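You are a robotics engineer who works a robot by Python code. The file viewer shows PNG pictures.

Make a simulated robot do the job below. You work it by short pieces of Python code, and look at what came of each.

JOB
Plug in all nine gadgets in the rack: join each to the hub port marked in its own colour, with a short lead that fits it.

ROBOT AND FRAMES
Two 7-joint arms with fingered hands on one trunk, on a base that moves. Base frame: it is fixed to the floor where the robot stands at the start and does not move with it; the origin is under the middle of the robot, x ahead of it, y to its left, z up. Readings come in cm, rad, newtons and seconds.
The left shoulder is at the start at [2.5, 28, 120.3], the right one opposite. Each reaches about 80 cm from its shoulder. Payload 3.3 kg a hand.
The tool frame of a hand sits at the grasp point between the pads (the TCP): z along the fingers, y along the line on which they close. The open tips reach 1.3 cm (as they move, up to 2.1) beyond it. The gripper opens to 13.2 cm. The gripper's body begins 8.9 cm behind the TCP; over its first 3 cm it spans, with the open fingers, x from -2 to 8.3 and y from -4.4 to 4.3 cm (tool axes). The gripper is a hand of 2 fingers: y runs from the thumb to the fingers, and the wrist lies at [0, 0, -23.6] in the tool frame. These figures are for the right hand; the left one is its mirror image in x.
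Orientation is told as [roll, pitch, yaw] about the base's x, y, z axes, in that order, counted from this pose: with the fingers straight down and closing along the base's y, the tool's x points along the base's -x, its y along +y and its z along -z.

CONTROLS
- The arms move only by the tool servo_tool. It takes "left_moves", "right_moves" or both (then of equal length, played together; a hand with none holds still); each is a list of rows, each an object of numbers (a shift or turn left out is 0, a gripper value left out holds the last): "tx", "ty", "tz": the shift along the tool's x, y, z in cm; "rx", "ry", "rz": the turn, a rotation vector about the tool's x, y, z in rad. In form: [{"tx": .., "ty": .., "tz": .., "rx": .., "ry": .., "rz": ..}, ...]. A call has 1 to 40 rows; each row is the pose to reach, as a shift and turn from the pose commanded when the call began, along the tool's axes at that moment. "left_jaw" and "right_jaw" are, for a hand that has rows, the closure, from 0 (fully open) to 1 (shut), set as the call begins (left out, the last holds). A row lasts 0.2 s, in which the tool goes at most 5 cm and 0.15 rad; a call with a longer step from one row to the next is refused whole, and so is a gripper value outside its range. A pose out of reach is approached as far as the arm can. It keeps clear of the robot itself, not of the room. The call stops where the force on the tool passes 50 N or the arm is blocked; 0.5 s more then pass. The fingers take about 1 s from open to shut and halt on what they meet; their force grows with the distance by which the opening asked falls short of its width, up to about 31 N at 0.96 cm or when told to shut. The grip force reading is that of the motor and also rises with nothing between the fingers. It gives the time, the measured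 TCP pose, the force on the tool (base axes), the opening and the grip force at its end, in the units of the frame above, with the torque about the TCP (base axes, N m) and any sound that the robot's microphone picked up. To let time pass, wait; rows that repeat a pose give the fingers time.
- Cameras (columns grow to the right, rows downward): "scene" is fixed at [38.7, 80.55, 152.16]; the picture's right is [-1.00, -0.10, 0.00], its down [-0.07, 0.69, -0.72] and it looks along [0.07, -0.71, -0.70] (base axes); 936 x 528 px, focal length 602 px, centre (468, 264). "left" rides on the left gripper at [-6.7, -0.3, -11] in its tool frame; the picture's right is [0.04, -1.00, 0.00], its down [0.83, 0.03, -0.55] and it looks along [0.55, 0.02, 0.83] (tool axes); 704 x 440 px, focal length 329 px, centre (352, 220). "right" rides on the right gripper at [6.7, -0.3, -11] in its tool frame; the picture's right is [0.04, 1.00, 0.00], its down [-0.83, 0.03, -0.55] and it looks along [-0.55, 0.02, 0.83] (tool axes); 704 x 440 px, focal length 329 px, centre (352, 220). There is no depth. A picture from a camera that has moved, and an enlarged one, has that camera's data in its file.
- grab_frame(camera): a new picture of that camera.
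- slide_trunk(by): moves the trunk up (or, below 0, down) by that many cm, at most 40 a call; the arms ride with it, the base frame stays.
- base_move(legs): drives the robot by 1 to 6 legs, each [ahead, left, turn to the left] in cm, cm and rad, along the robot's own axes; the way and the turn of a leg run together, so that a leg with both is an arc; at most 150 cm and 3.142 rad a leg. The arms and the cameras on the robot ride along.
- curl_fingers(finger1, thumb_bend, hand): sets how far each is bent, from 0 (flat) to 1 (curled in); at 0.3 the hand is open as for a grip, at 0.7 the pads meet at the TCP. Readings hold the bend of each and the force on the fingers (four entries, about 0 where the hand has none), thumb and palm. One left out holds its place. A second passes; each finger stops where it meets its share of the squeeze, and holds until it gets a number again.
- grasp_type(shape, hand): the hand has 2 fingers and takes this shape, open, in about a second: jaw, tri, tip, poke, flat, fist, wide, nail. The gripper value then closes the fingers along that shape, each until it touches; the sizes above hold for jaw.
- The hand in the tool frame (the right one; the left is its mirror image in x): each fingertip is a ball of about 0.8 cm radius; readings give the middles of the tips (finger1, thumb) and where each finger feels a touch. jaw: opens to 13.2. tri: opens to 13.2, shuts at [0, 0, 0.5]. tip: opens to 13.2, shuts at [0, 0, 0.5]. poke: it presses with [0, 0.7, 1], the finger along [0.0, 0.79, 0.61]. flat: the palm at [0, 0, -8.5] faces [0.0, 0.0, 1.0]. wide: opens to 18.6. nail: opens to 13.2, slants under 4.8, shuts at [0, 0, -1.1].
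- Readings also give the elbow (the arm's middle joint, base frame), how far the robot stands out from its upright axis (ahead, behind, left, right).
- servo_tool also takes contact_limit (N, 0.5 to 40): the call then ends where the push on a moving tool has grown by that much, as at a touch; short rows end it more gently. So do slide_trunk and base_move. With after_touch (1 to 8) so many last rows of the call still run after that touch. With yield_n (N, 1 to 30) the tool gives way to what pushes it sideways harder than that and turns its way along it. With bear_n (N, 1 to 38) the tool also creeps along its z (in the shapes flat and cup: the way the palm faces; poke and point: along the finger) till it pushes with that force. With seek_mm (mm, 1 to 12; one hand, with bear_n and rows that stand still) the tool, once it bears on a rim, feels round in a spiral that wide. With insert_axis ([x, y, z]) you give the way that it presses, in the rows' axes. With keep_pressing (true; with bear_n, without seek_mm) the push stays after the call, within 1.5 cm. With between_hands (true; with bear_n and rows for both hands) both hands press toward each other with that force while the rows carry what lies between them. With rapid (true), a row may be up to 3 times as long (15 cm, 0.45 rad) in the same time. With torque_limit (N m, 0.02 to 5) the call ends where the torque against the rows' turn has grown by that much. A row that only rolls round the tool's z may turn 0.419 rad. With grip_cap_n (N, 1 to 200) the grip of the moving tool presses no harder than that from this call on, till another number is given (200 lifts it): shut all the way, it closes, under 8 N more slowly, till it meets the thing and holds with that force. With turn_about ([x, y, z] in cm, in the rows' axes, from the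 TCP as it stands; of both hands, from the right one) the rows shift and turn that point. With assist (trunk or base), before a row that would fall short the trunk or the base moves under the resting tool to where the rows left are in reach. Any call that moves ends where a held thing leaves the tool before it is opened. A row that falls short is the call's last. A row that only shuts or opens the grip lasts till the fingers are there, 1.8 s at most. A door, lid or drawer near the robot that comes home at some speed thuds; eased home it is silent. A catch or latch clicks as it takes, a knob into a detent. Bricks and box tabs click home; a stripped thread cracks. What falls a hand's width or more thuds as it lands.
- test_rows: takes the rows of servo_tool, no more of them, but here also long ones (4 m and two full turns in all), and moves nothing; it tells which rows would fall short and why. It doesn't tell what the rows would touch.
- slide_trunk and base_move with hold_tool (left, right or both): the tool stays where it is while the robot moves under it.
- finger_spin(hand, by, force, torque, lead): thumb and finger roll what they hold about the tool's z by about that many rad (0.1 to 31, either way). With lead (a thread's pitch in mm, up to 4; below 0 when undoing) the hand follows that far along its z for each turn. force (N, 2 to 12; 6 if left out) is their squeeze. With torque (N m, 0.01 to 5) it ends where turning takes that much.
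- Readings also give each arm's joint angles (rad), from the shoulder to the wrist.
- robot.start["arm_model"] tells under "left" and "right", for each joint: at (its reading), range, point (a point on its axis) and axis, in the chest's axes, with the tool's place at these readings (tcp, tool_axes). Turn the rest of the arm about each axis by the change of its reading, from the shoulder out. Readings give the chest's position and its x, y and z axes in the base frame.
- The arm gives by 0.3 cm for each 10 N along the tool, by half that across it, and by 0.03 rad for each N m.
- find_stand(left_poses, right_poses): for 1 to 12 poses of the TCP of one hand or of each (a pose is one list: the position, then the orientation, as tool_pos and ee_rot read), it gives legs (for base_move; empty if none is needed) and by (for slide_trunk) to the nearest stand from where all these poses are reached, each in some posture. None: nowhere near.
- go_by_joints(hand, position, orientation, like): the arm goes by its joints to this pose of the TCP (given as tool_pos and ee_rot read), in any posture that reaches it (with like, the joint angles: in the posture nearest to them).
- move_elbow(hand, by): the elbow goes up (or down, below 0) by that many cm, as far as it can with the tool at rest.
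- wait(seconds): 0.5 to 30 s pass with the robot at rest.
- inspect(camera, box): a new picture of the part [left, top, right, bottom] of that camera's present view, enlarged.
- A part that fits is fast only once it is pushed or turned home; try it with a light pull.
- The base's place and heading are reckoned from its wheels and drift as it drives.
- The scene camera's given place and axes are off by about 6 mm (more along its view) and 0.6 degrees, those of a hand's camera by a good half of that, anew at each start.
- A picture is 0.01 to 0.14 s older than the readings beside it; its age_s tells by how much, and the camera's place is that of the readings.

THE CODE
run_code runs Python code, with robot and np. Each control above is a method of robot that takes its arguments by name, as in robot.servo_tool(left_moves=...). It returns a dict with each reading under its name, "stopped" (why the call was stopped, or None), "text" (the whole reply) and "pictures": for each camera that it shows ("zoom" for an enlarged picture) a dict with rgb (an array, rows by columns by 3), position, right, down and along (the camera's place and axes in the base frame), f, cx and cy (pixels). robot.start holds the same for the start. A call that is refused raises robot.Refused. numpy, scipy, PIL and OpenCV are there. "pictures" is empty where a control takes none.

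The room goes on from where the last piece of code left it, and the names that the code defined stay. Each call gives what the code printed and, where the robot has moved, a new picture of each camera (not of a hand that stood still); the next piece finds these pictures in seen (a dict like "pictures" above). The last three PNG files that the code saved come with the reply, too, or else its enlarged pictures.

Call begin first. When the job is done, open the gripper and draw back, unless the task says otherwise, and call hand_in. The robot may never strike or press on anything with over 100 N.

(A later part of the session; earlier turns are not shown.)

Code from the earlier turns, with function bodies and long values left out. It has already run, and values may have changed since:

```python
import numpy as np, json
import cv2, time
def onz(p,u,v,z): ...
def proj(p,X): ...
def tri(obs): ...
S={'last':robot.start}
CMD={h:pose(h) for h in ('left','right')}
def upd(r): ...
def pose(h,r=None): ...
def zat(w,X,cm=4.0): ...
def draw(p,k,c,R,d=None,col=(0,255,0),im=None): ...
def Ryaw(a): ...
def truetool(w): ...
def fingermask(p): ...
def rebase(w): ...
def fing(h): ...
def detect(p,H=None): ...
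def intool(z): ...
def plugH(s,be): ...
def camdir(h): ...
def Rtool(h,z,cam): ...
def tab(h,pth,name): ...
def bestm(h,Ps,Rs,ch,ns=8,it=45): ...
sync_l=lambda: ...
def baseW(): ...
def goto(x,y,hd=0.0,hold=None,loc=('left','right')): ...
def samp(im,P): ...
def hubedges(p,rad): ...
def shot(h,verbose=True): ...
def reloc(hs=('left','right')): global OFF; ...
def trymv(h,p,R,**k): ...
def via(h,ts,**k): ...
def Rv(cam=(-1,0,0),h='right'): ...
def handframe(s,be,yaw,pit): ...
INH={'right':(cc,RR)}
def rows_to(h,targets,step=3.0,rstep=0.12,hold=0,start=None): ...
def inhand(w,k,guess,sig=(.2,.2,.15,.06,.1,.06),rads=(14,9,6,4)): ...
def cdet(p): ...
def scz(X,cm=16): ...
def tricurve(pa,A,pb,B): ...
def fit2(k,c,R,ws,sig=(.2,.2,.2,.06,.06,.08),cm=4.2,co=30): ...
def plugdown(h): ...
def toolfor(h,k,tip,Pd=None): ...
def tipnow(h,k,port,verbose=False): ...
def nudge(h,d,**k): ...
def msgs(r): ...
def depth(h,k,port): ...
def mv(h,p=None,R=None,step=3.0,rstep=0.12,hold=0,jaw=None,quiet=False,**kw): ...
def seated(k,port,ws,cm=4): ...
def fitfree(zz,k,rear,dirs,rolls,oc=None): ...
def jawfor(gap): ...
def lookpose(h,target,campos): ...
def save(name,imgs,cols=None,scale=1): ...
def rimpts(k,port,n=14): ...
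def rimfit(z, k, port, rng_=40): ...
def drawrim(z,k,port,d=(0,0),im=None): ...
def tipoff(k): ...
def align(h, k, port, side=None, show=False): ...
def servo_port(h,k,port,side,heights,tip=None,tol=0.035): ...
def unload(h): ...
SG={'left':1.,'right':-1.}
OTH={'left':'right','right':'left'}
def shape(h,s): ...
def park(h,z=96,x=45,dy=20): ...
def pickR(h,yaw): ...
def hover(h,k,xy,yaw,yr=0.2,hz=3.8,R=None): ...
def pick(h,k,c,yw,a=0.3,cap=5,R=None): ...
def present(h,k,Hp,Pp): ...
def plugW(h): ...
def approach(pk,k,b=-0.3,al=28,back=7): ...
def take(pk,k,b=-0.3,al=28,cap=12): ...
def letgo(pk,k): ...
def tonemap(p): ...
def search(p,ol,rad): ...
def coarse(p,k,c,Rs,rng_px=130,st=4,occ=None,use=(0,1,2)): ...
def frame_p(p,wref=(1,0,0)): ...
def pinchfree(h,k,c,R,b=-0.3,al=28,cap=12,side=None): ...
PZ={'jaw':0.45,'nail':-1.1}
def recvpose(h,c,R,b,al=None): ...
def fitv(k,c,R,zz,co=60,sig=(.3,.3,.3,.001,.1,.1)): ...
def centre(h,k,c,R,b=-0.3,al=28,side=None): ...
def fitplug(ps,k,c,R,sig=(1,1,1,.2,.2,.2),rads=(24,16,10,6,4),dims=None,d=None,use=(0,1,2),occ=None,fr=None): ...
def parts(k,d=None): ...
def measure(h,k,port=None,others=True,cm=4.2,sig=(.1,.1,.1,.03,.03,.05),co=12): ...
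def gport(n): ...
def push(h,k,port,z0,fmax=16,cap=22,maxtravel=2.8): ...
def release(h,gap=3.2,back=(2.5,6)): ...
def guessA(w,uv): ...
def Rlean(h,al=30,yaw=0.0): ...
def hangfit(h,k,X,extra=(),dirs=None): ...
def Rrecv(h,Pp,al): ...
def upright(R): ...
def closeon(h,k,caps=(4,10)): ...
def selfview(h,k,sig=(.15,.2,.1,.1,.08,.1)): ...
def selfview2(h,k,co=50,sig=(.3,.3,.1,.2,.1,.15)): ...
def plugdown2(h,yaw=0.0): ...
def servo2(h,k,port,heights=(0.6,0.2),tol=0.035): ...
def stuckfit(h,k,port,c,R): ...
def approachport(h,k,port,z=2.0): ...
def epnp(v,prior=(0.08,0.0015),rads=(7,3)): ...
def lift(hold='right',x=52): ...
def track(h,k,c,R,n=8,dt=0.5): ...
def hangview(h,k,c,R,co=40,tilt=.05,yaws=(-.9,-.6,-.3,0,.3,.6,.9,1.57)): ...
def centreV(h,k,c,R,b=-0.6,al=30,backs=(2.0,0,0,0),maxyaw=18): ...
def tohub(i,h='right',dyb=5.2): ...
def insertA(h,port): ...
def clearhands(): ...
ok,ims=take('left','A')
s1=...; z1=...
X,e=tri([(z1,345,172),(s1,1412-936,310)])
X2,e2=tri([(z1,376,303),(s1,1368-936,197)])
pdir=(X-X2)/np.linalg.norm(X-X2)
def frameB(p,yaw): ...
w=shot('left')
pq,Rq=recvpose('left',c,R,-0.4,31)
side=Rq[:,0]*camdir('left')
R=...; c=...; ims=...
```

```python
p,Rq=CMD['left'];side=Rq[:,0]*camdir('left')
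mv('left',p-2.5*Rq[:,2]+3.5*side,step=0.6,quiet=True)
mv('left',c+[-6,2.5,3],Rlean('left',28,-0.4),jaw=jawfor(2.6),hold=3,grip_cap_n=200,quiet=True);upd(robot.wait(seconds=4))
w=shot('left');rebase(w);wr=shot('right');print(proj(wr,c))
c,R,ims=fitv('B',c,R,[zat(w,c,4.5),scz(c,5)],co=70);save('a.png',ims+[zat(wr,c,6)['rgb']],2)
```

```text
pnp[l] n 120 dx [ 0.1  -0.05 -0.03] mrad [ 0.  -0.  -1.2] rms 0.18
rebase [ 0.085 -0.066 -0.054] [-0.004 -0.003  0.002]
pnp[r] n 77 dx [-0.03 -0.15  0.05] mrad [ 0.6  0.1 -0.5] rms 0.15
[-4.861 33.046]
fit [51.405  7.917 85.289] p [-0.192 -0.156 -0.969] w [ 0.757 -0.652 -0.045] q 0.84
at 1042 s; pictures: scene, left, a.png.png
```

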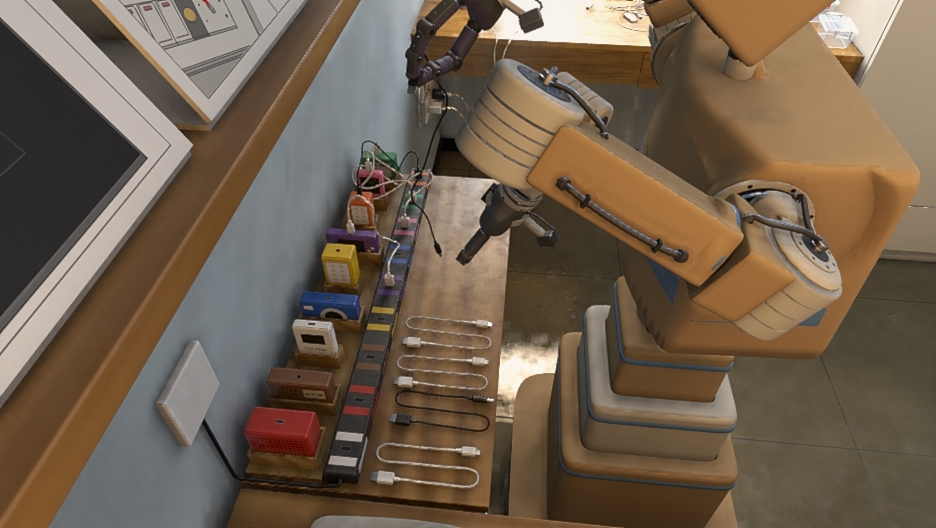

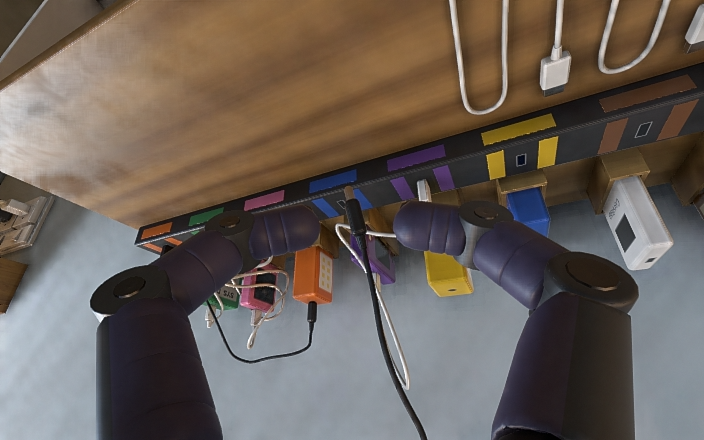

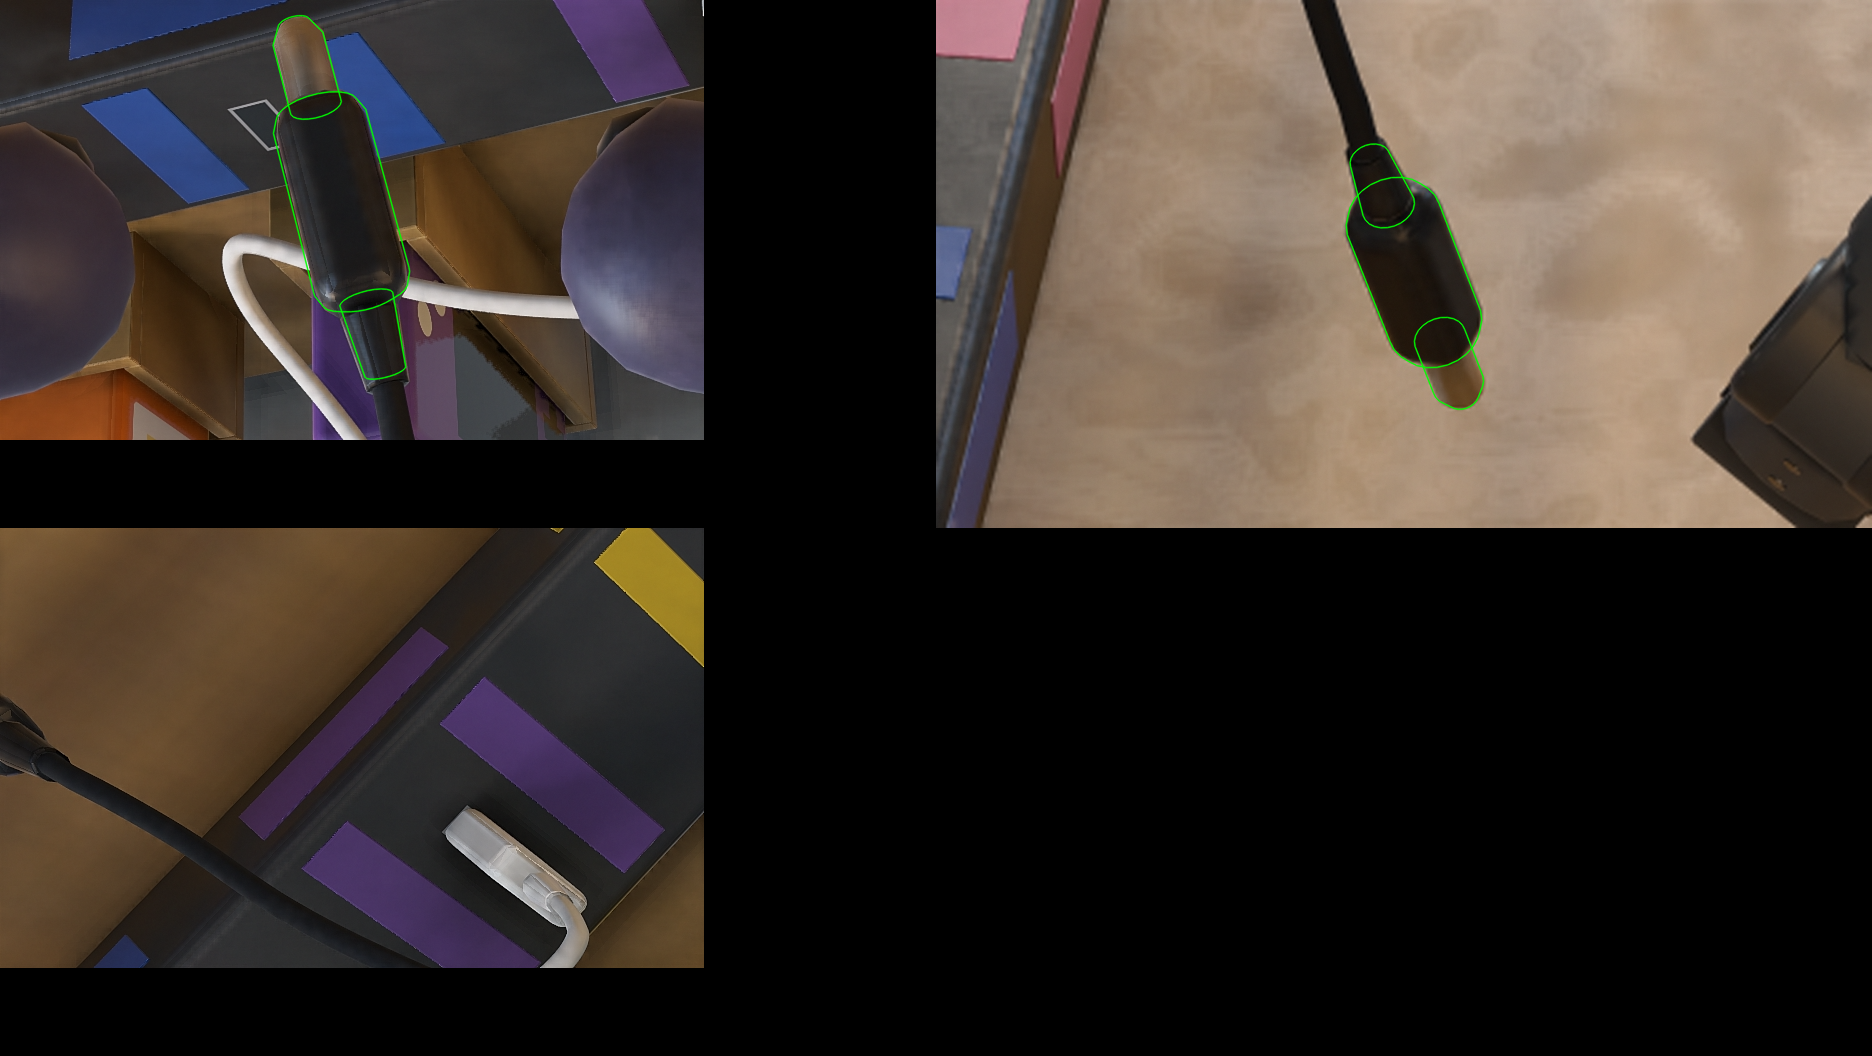

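```python
zl=zat(w,c,3.2);zs=scz(c,3.6);ims=[zl['rgb'],cv2.resize(zs['rgb'],(780,440))]
for z_ in (zl,zs):
    cc,RR,dd,q=fitplug([z_],'B',c,R,sig=(.02,.1,.1,.001,.02,.02),rads=(8,5,4),dims='W',use=(0,),occ=[fingermask(z_)]);d=c-z_['position'];d/=np.linalg.norm(d)
    print('W',round(dd['W'],3),round(q,2),'view yaw in plug',np.degrees(np.arctan2(d@R[:,2],d@R[:,1])).round(1))
save('a.png',[np.clip((x.astype(float)/255)**0.5*255,0,255).astype(np.uint8) for x in ims])
```

```text
W 0.944 0.97 view yaw in plug -22.7
W 0.982 0.76 view yaw in plug 26.4
at 1042 s; pictures: a.png.png
```

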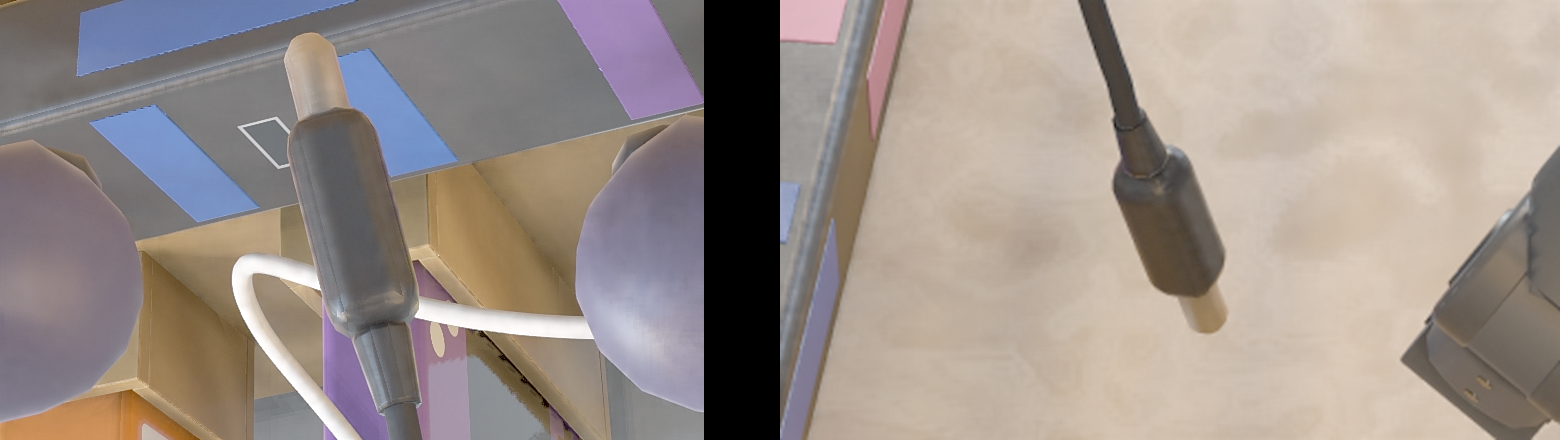

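```python
R=frameB(R[:,0],-0.27)
for d in [(0,0,0),(1,3,0),(2,5,0)]:
    pq,Rq=recvpose('left',c+d,R,-0.55,31);side=Rq[:,0]*camdir('left')
    print(d,robot.test_rows(left_moves=rows_to('left',[(pq-2.5*Rq[:,2]+side,Rq),(pq,Rq)],step=8,rstep=0.25))['text'][:150].replace('\n',' '))
```

```text
(0, 0, 0) every row is in reach left fingertips at the last pose, as now bent (base frame): [[50.7, 5.9, 86.1], [51.8, 10.0, 85.3]]
(1, 3, 0) every row is in reach left fingertips at the last pose, as now bent (base frame): [[51.7, 8.9, 86.1], [52.8, 13.0, 85.3]]
(2, 5, 0) every row is in reach left fingertips at the last pose, as now bent (base frame): [[52.7, 10.9, 86.1], [53.8, 15.0, 85.3]]
at 1042 s; pictures: scene
```

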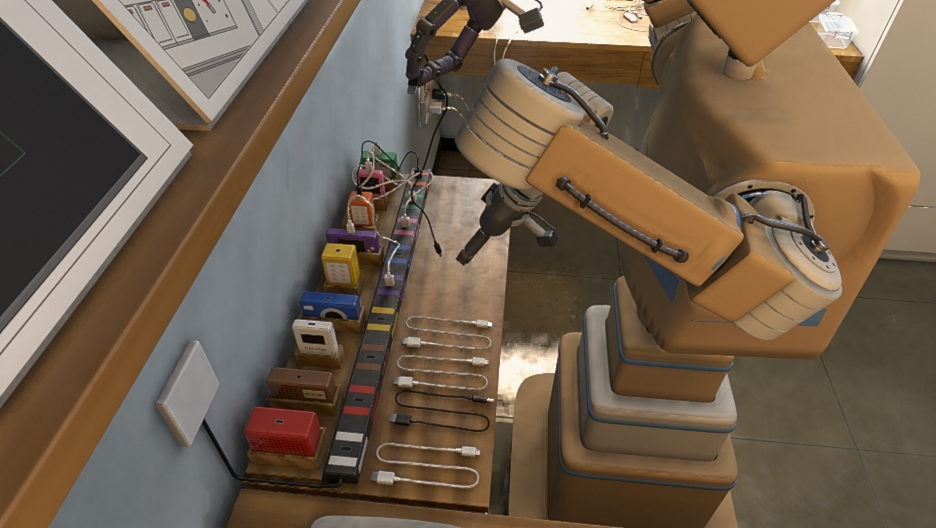

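```python
pq,Rq=recvpose('left',c,R,-0.55,31);side=Rq[:,0]*camdir('left');c0=c.copy()
if via('left',[(pq-2.5*Rq[:,2]+1.0*side,Rq)],step=0.8,rstep=0.06,hold=1):
    c,R,ims=centre('left','B',c,R,b=-0.55,al=31);print(c-c0)
    mv('left',jaw=jawfor(1.45),hold=4,quiet=True);fing('left')
    w=shot('left');zl=zat(w,c,3.6)
    save('a.png',[draw(zl,'B',c,R),np.clip((zl['rgb'].astype(float)/255)**0.5*255,0,255).astype(np.uint8),scz(c,5)['rgb']],2)
```

```text
l [50.04  8.5  86.64] [0.218 0.384 2.95 ] F [0.1, 0.0, -0.3] M [0.0, 0.02, 0.01] gap 2.41 gf 0.1 q [ 1.97  0.08 -1.85  1.9  -1.02 -0.15  1.59]
moved [0.03 0.05 0.  ] err [-0.06  0.11 -0.02] q 0.82
moved [0.06 0.04 0.  ] err [0.08 0.08 0.07] q 0.9
moved [ 0.04  0.04 -0.11] err [ 0.07 -0.04 -0.12] q 0.93
[ 0.126  0.046 -0.154]
  tips [[0.0, 1.62, -1.14], [0.01, -1.49, -1.18]] ff [0.0, 0.0, 0.0, 0.0, 0.0, 0.0] touch None bend [0.71, 0.56]
pnp[l] n 111 dx [ 0.06  0.03 -0.08] mrad [-0.1 -0.1  0.3] rms 0.19
at 1049 s; pictures: scene, left, a.png.png
```

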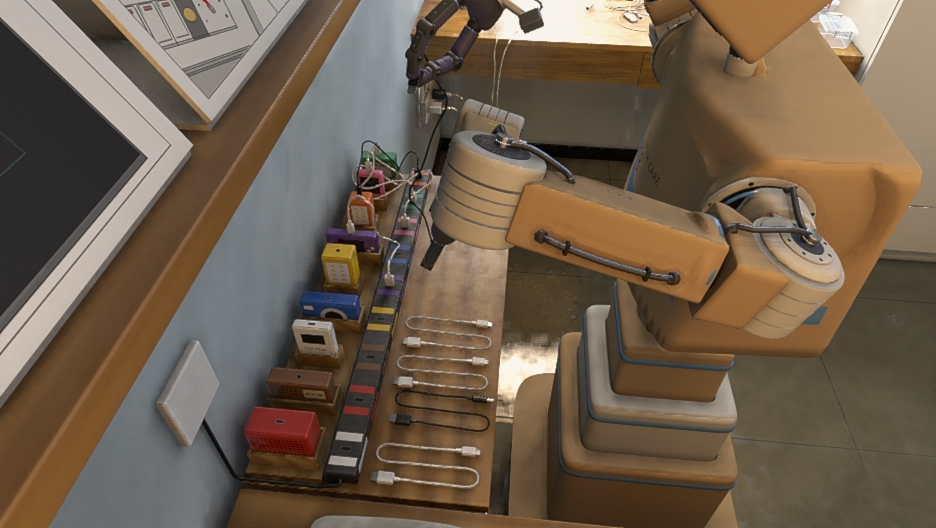

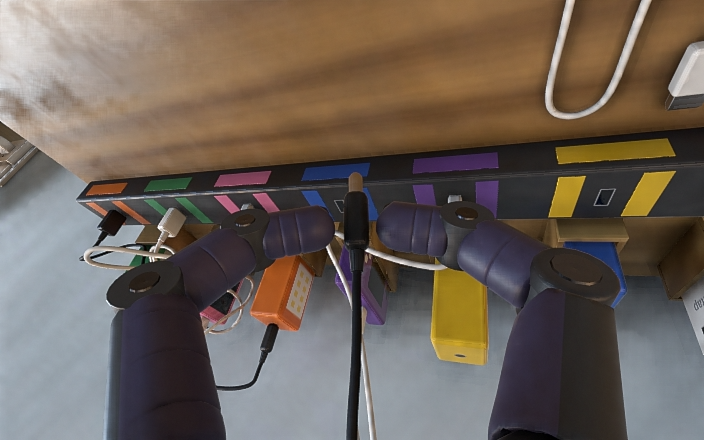

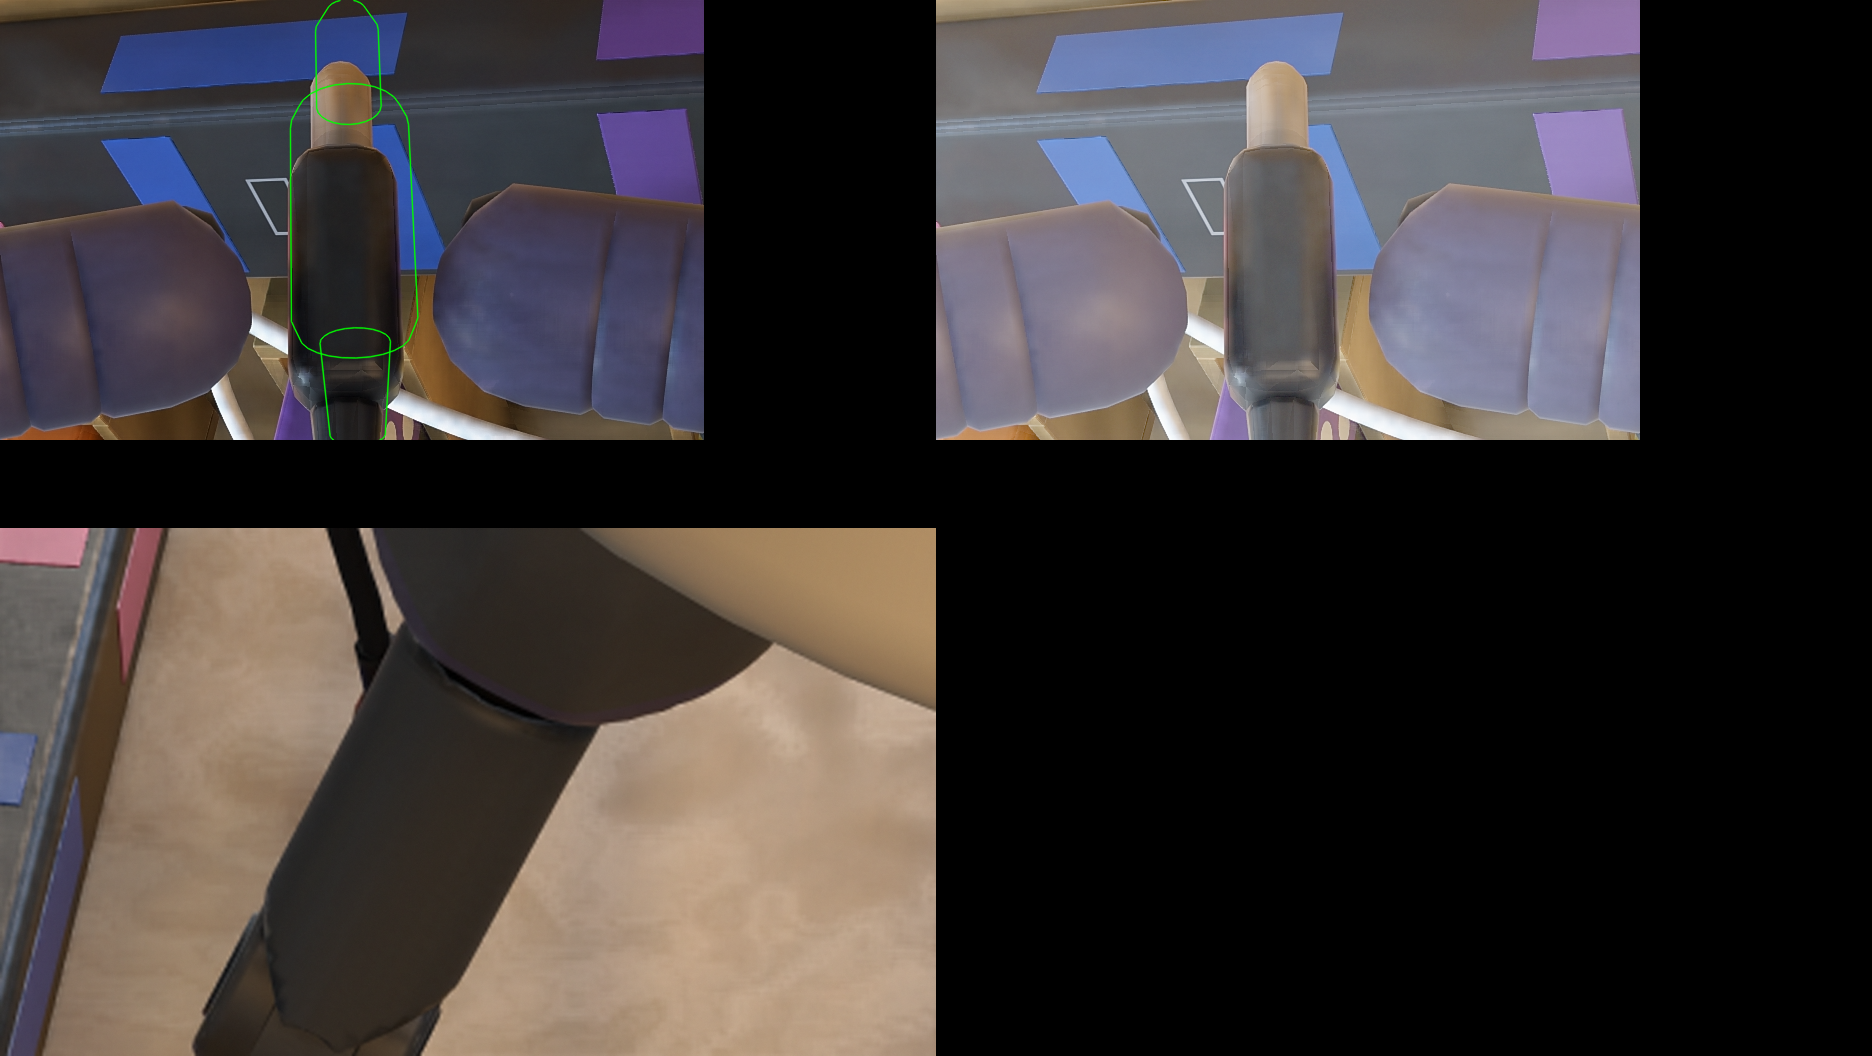

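```python
def lookB(h,c,R,co=70):
    w=shot(h,False);CMD[h]=truetool(w);z=zat(w,c,4.6);oc=fingermask(z)
    uv,_,s_=coarse(z,'B',c,[R],co,2,occ=oc);c1=onz(z,*uv,c[2])
    c2,R2,_,q=fitplug([z],'B',c1,R,sig=(.04,.3,.3,.001,.03,.02),rads=(12,8,5,4),occ=[oc])
    return c2,R2,q,z
for i in range(8):
    c2,R2,q,z=lookB('left',c0,R);print(S['last']['clock'],(R.T@(c2-c0)).round(2),round(q,2),pose('right')[0],pose('left')[0]);upd(robot.wait(seconds=0.5))
save('a.png',[draw(z,'B',c2,R2),scz(c+[0,0,10],30)['rgb']])
```

```text
1047.8 [-0.06  0.73 -0.04] 0.86 [ 51.924  12.941 119.04 ] [51.978  7.6   84.8  ]
1049.1 [-0.05  0.58 -0.1 ] 0.83 [ 51.934  12.941 119.04 ] [51.978  7.6   84.8  ]
1049.6 [-0.03  0.5  -0.06] 0.89 [ 51.924  12.941 119.04 ] [51.968  7.601 84.8  ]
1050.1 [-0.01  0.4  -0.03] 0.86 [ 51.924  12.941 119.04 ] [51.978  7.6   84.8  ]
1050.6 [-0.01  0.26 -0.11] 0.85 [ 51.924  12.941 119.04 ] [51.978  7.6   84.8  ]
1051.4 [ 0.    0.2  -0.09] 0.9 [ 51.924  12.941 119.04 ] [51.978  7.6   84.8  ]
1052.0 [ 0.02  0.14 -0.07] 0.9 [ 51.924  12.941 119.04 ] [51.978  7.6   84.8  ]
1052.6 [ 0.03  0.13 -0.02] 0.89 [ 51.924  12.941 119.03 ] [51.978  7.6   84.8  ]
at 1053 s; pictures: scene, a.png.png
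```

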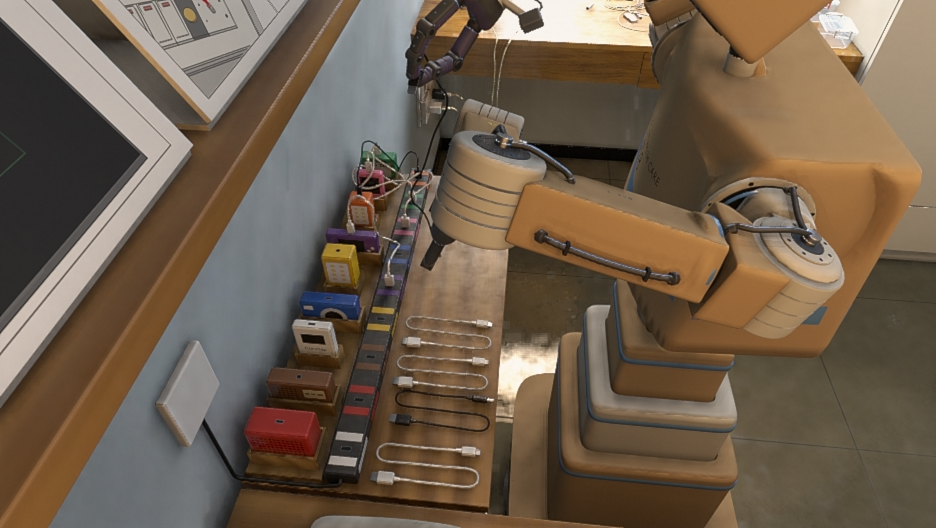

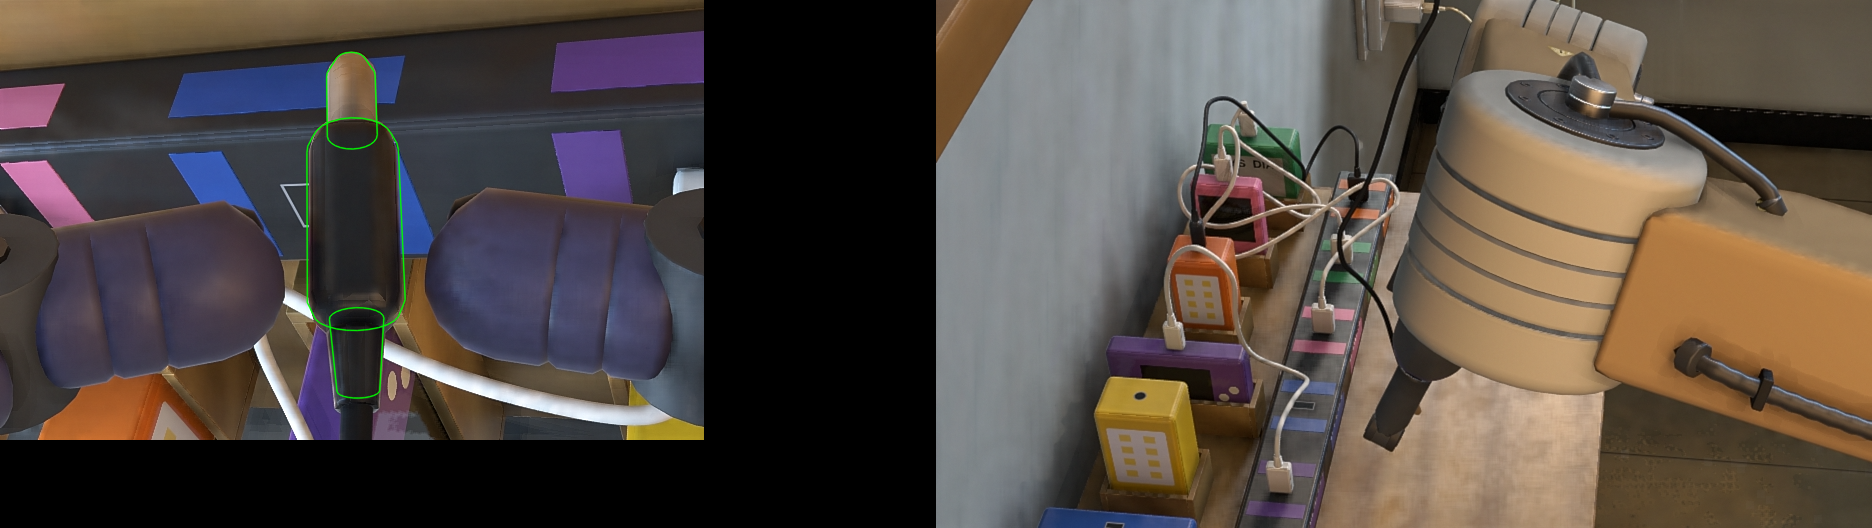

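```python
def settleB(h,c0,R,b=-0.55,wo=0.0,n=6):
    for i in range(n):
        c2,R2,q,z=lookB(h,c0,R);pt,Rt=CMD[h];e=c2+b*R[:,0]+wo*R[:,1]-(pt+PZ[S['last'][h+'_shape']]*Rt[:,2]);print((R.T@(c2-c0)).round(2),round(q,2),'err',(R.T@e).round(2))
        if np.abs(R.T@e).max()<0.08:break
        nudge(h,e,hold=3)
    INH[h]=(Rt.T@(c2-pt),Rt.T@R2);return c2,R2,z
upd(robot.wait(seconds=3))
c,R2,z=settleB('left',c0,R);ims=[draw(z,'B',c,R2)]
mv('left',jaw=1.0,hold=8,grip_cap_n=2,quiet=True);fing('left');ims.append(selfview2('left','B',co=30))
save('a.png',ims)
```

```text
[ 0.03  0.04 -0.08] 0.9 err [ 0.   -0.14 -0.09]
[ 0.03  0.02 -0.1 ] 0.84 err [ 0.05  0.02 -0.07]
  tips [[0.01, 1.14, -1.14], [-0.09, -1.08, -1.09]] ff [1.6, 0.0, 0.0, 0.0, 1.6, 0.1] touch [[-0.04, 0.56, -1.11], [0.03, -0.39, -1.2]] bend [0.73, 0.59]
pinch in plug [-0.69 -0.46 -0.02] closing [-0.004 -0.005  1.   ] alpha 32.6 q 0.9
  touch in plug [array([-0.68, -0.5 ,  0.54]), array([-0.79, -0.49, -0.41])] tips [array([-0.73, -0.48,  1.12]), array([-0.63, -0.53, -1.1 ])]
at 1060 s; pictures: scene, left, a.png.png
```

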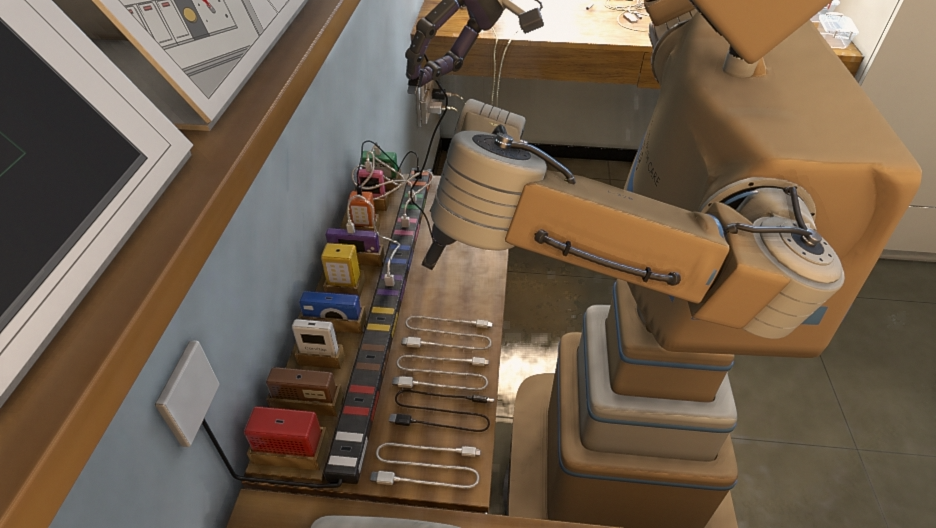

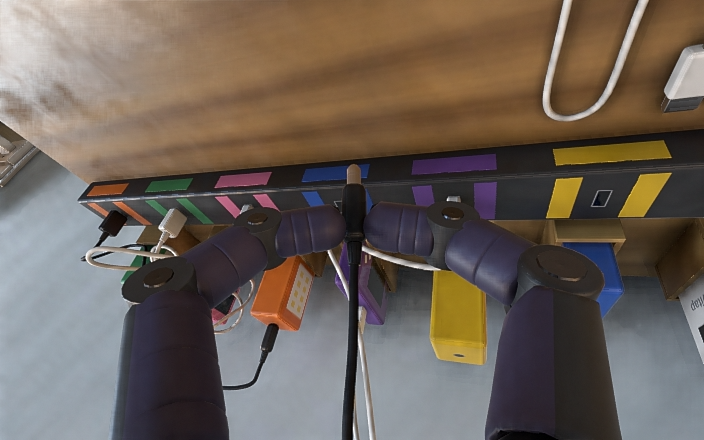

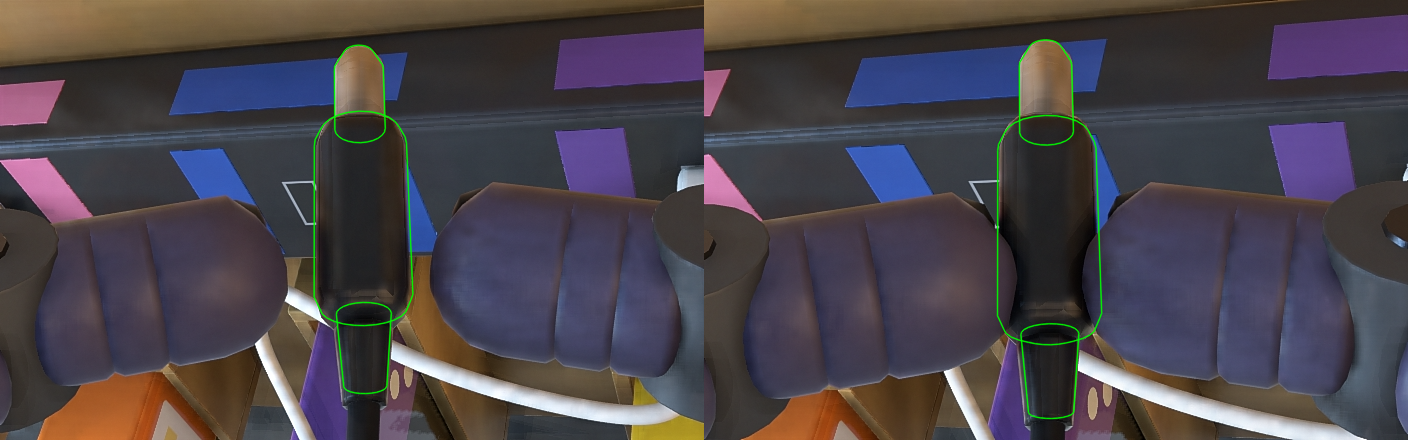

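```python
ct,Rp=INH['left'];ims=[]
for cp in (5,10):
    mv('left',jaw=1.0,hold=4,grip_cap_n=cp,quiet=True);fing('left');ims.append(selfview2('left','B',co=30))
save('a.png',ims)
```

```text
tips [[0.01, 1.14, -1.14], [-0.03, -1.15, -1.19]] ff [3.6, 0.1, 0.0, 0.0, 3.6, 0.0] touch [[0.1, 0.45, -1.06], [0.01, -0.4, -1.15]] bend [0.73, 0.87]
pinch in plug [-0.66 -0.64 -0.01] closing [-0.022 -0.006  1.   ] alpha 35.5 q 0.88
  touch in plug [array([-0.7 , -0.54,  0.44]), array([-0.7 , -0.66, -0.41])] tips [array([-0.72, -0.66,  1.13]), array([-0.69, -0.71, -1.16])]
  tips [[0.0, 1.02, -1.27], [0.0, -1.03, -1.23]] ff [7.1, 0.0, 0.0, 0.1, 7.2, 0.0] touch [[0.04, 0.51, -0.89], [-0.02, -0.39, -0.93]] bend [0.74, 0.88]
pinch in plug [-0.65 -0.69  0.01] closing [-0.02  -0.007  1.   ] alpha 36.8 q 0.86
  touch in plug [array([-0.51, -0.54,  0.52]), array([-0.49, -0.6 , -0.38])] tips [array([-0.8 , -0.8 ,  1.02]), array([-0.73, -0.76, -1.03])]
at 1062 s; pictures: scene, a.png.png
```

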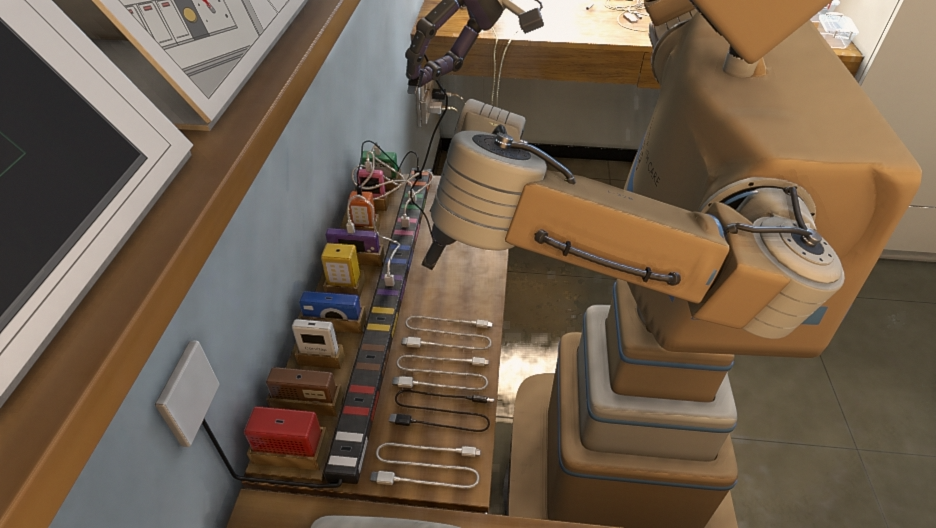

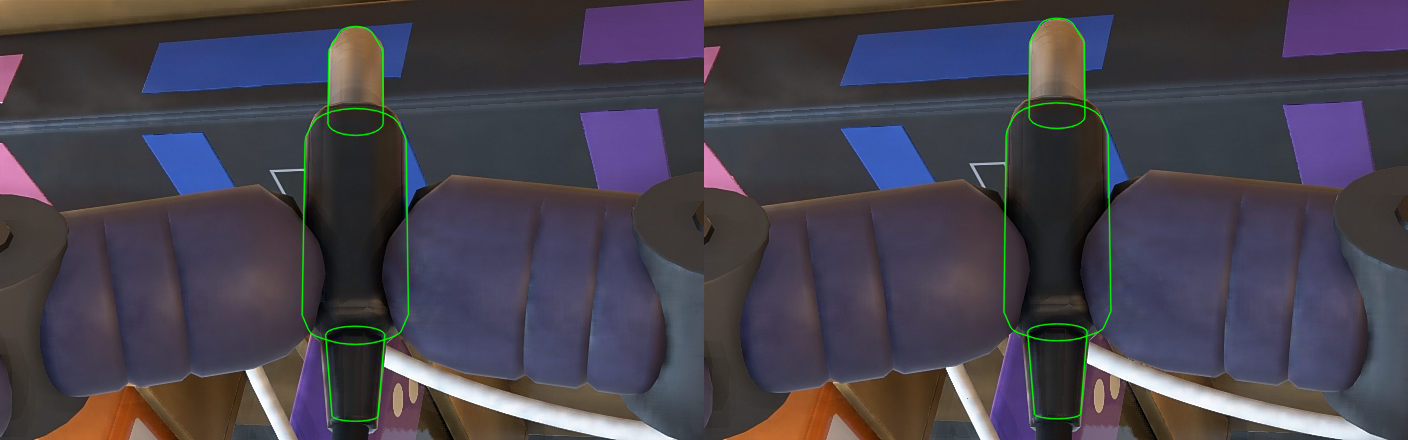

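```python
pt,Rt=CMD['left'];INH['left']=(Rt.T@(c-pt),Rt.T@R2)
def togadget(name,k,h='left',dyb=6.5):
    o=OTH[h];s=SG[h];port=gport(name);gy=port[1];yb=baseW()[1];pr,Rr=CMD[o]
    ok=via(o,[([53,yb-s*1,114],Rr)],step=1.2,rstep=0.08,quiet=True)
    p,Rq=toolfor(h,k,[53,yb+s*6.5,89],plugdown2(h,0));ok=ok and via(h,[(p,Rq)],step=1.0,rstep=0.08,quiet=True)
    ok=ok and via(o,[([52,yb-s*12.5,104],Rr)],step=1.2,rstep=0.08,quiet=True);fing(o);fing(h)
    if not ok:return None,[]
    goto(10,gy-s*dyb,loc=(h,))
    p,Rq=lookpose(o,[62,gy,94+max(0,port[2]-84)],[54,gy-s*26,96+max(0,port[2]-84)])
    ok=via(o,[(p,Rq)],step=1.0,rstep=0.08,hold=1,quiet=True);fing(o)
    p,Rq=toolfor(h,k,[60,gy,max(88,port[2]+2.5)],plugdown2(h,0))
    ok=ok and via(h,[(p,Rq)],step=1.0,rstep=0.08,hold=2);fing(h);print(ok)
    tip,ims=measure(h,k,port,sig=(.3,.3,.1,.1,.05,.1),co=30);return port,ims
port,ims=togadget('yellow','B');save('a.png',ims)
```

```text
tips [[0.01, 1.0, 0.48], [-0.06, -0.87, 0.42]] ff [11.4, 0.1, 0.1, 0.1, 11.4, 0.0] touch [[0.0, 0.56, 0.51], [0.05, -0.33, 0.41]] bend [0.69, 0.69]
  tips [[0.0, 1.02, -1.27], [0.0, -1.03, -1.23]] ff [7.8, 0.1, 0.1, 0.0, 7.7, 0.0] touch [[0.11, 0.51, -0.9], [0.01, -0.48, -1.01]] bend [0.74, 0.87]
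base [10.22   4.5    0.005]
reloc n 188 d [-0.074 -0.069 -0.   ] rms 0.19 base [10.146  4.442  0.005]
  tips [[-0.01, 0.92, 0.57], [-0.09, -1.0, 0.53]] ff [11.4, 0.0, 0.0, 0.0, 11.4, 0.1] touch [[0.06, 0.41, 0.56], [-0.04, -0.41, 0.47]] bend [0.7, 0.7]
l [60.56 10.65 90.25] [ 0.005  0.522 -3.141] F [-0.4, -0.9, 0.6] M [0.02, 0.01, -0.02] gap 0.6 gf 10.0 q [ 2.09 -0.03 -1.99  1.57 -1.15 -0.06  1.6 ]
  tips [[0.0, 1.02, -1.27], [0.0, -1.03, -1.23]] ff [7.7, 0.0, 0.0, 0.0, 7.7, 0.0] touch [[0.0, 0.51, -0.92], [0.07, -0.54, -0.97]] bend [0.74, 0.87]
True
pnp[l] n 75 dx [ 0.06 -0.01  0.07] mrad [-0.1  0.  -0.1] rms 0.15
pnp[r] n 77 dx [-0.08 -0.01  0.35] mrad [ 0.2 -0.4 -0.3] rms 0.18
fit2 d [-0.027  0.177  0.059] rot [-0.     0.01  -0.013] q 0.63
pinch in plug [-0.56 -0.21  0.02] closing [-0.012 -0.005  1.   ] alpha 30.2
tip-port [-7.264  0.155  2.653] axis [-0.007  0.007 -1.   ] w [ 1.     0.002 -0.007]
at 1079 s; pictures: scene, right, left, a.png.png
```

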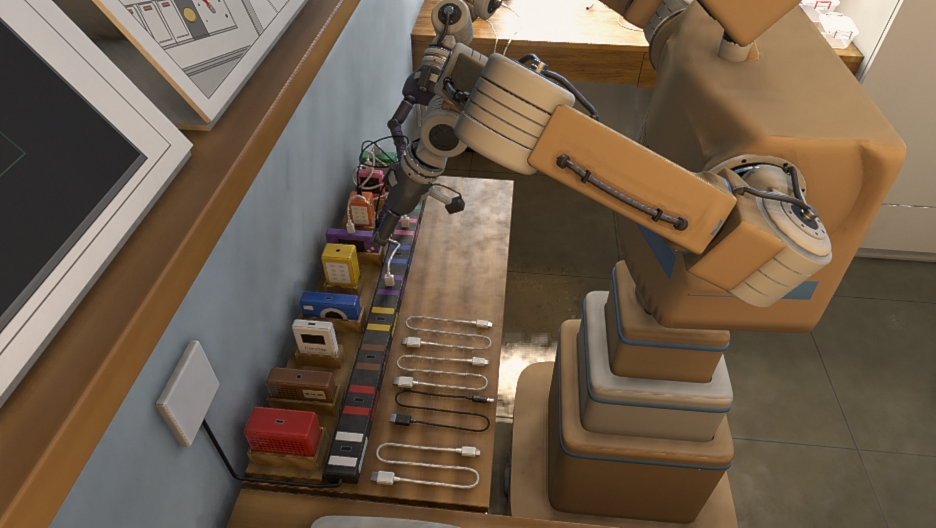

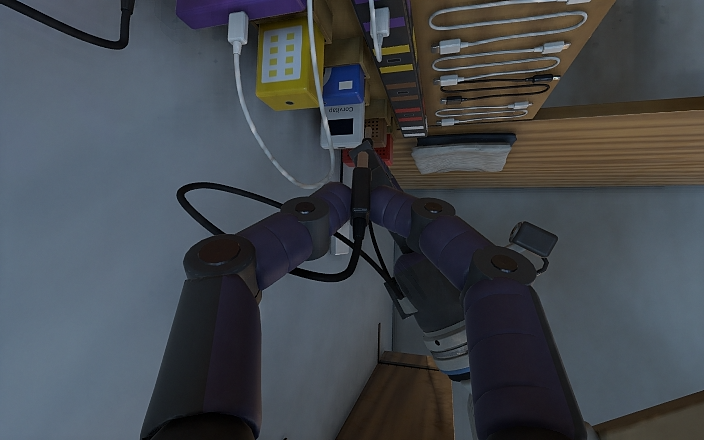

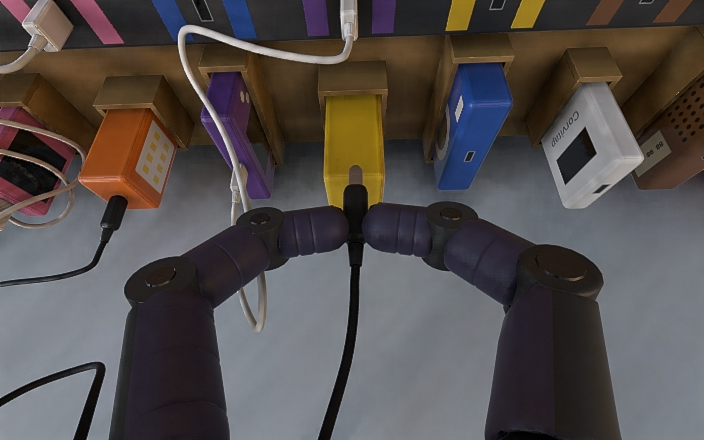

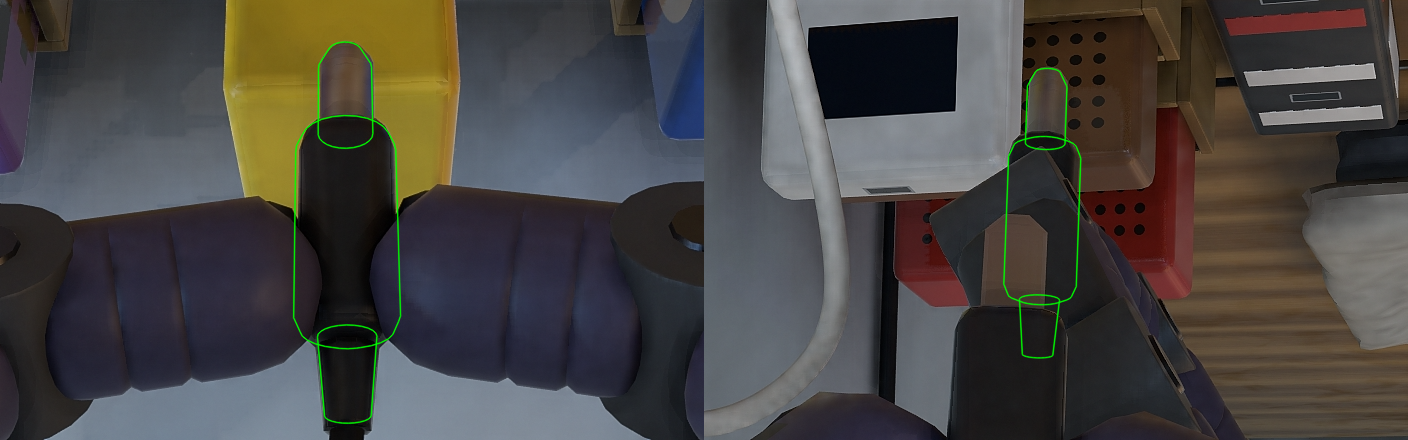

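```python
def approachport(h,k,port,z=2.0,pre=(-2.5,0,3)):
    p,Rq=toolfor(h,k,port+[0,0,z],plugdown2(h,0))
    ok=via(h,[(p+pre,Rq),(p,Rq)],step=0.8,rstep=0.08,hold=2,contact_limit=3);fing(h)
    if not ok:return None
    tip,ims=measure(h,k,port,sig=(.15,.15,.1,.05,.05,.08),co=20)
    p,Rq=toolfor(h,k,port+[0,0,1.0],plugdown2(h,0));mv(h,p,Rq,step=0.5,hold=1,contact_limit=3,quiet=True)
    return ims
ims=approachport('left','B',port,z=1.6,pre=(-3,0,1))
if ims:
    tip,ims2,ok=servo2('left','B',port);print(ok);save('a.png',ims+ims2,2)
```

```text
l [67.74 10.68 89.25] [0.008 0.519 3.137] F [0.6, -0.1, -0.1] M [0.03, -0.01, -0.01] gap 0.45 gf 9.8 q [ 1.99 -0.12 -2.08  1.14 -1.04  0.05  1.31]
  tips [[0.0, 0.98, -1.12], [0.0, -1.03, -1.23]] ff [7.8, 0.1, 0.0, 0.1, 7.8, 0.0] touch [[0.04, 0.51, -0.99], [0.01, -0.4, -0.97]] bend [0.74, 0.87]
pnp[l] n 0 dx [0. 0. 0.] mrad [0. 0. 0.] rms 0
pnp[r] n 80 dx [-0.09 -0.01  0.36] mrad [ 0.3 -0.3 -0.5] rms 0.2
fit2 d [0.012 0.036 0.015] rot [-0.     0.015  0.014] q 0.65
pinch in plug [-0.58 -0.24 -0.  ] closing [-0.026 -0.005  1.   ] alpha 29.5
tip-port [-0.081 -0.06   1.452] axis [ 0.006  0.021 -1.   ] w [ 1.    -0.003  0.006]
tip-port [0.148 0.139 0.982] axis [-0.003 -0.018] yaw -0.004 | e [ 0.1  -0.04  0.  ] inhand d [ 0.03 -0.   -0.03] rim 0.84 q 0.75 side 0.029 n 0
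tip-port [-0.03  -0.105  0.659] axis [-0.001 -0.022] yaw -0.002 | e [-0.    0.15  0.06] inhand d [ 0.03 -0.   -0.03] rim 0.86 q 0.75 side 0.026 n 0
tip-port [0.017 0.061 0.212] axis [-0.006 -0.021] yaw -0.004 | e [ 0.05  0.15 -0.03] inhand d [ 0.03 -0.   -0.03] rim 0.68 q 0.73 side 0.026 n 0
tip-port [-0.038  0.027  0.156] axis [-0.006 -0.018] yaw -0.004 | e [-0.    0.01  0.02] inhand d [ 0.03 -0.   -0.03] rim 0.65 q 0.76 side 0.026 n 0
tip-port [-0.004  0.     0.209] axis [-0.005 -0.019] yaw -0.004 | e [-0.    0.    0.02] inhand d [ 0.03 -0.   -0.03] rim 0.69 q 0.72 side 0.026 n 0
True
at 1088 s; pictures: scene, left, a.png.png
```

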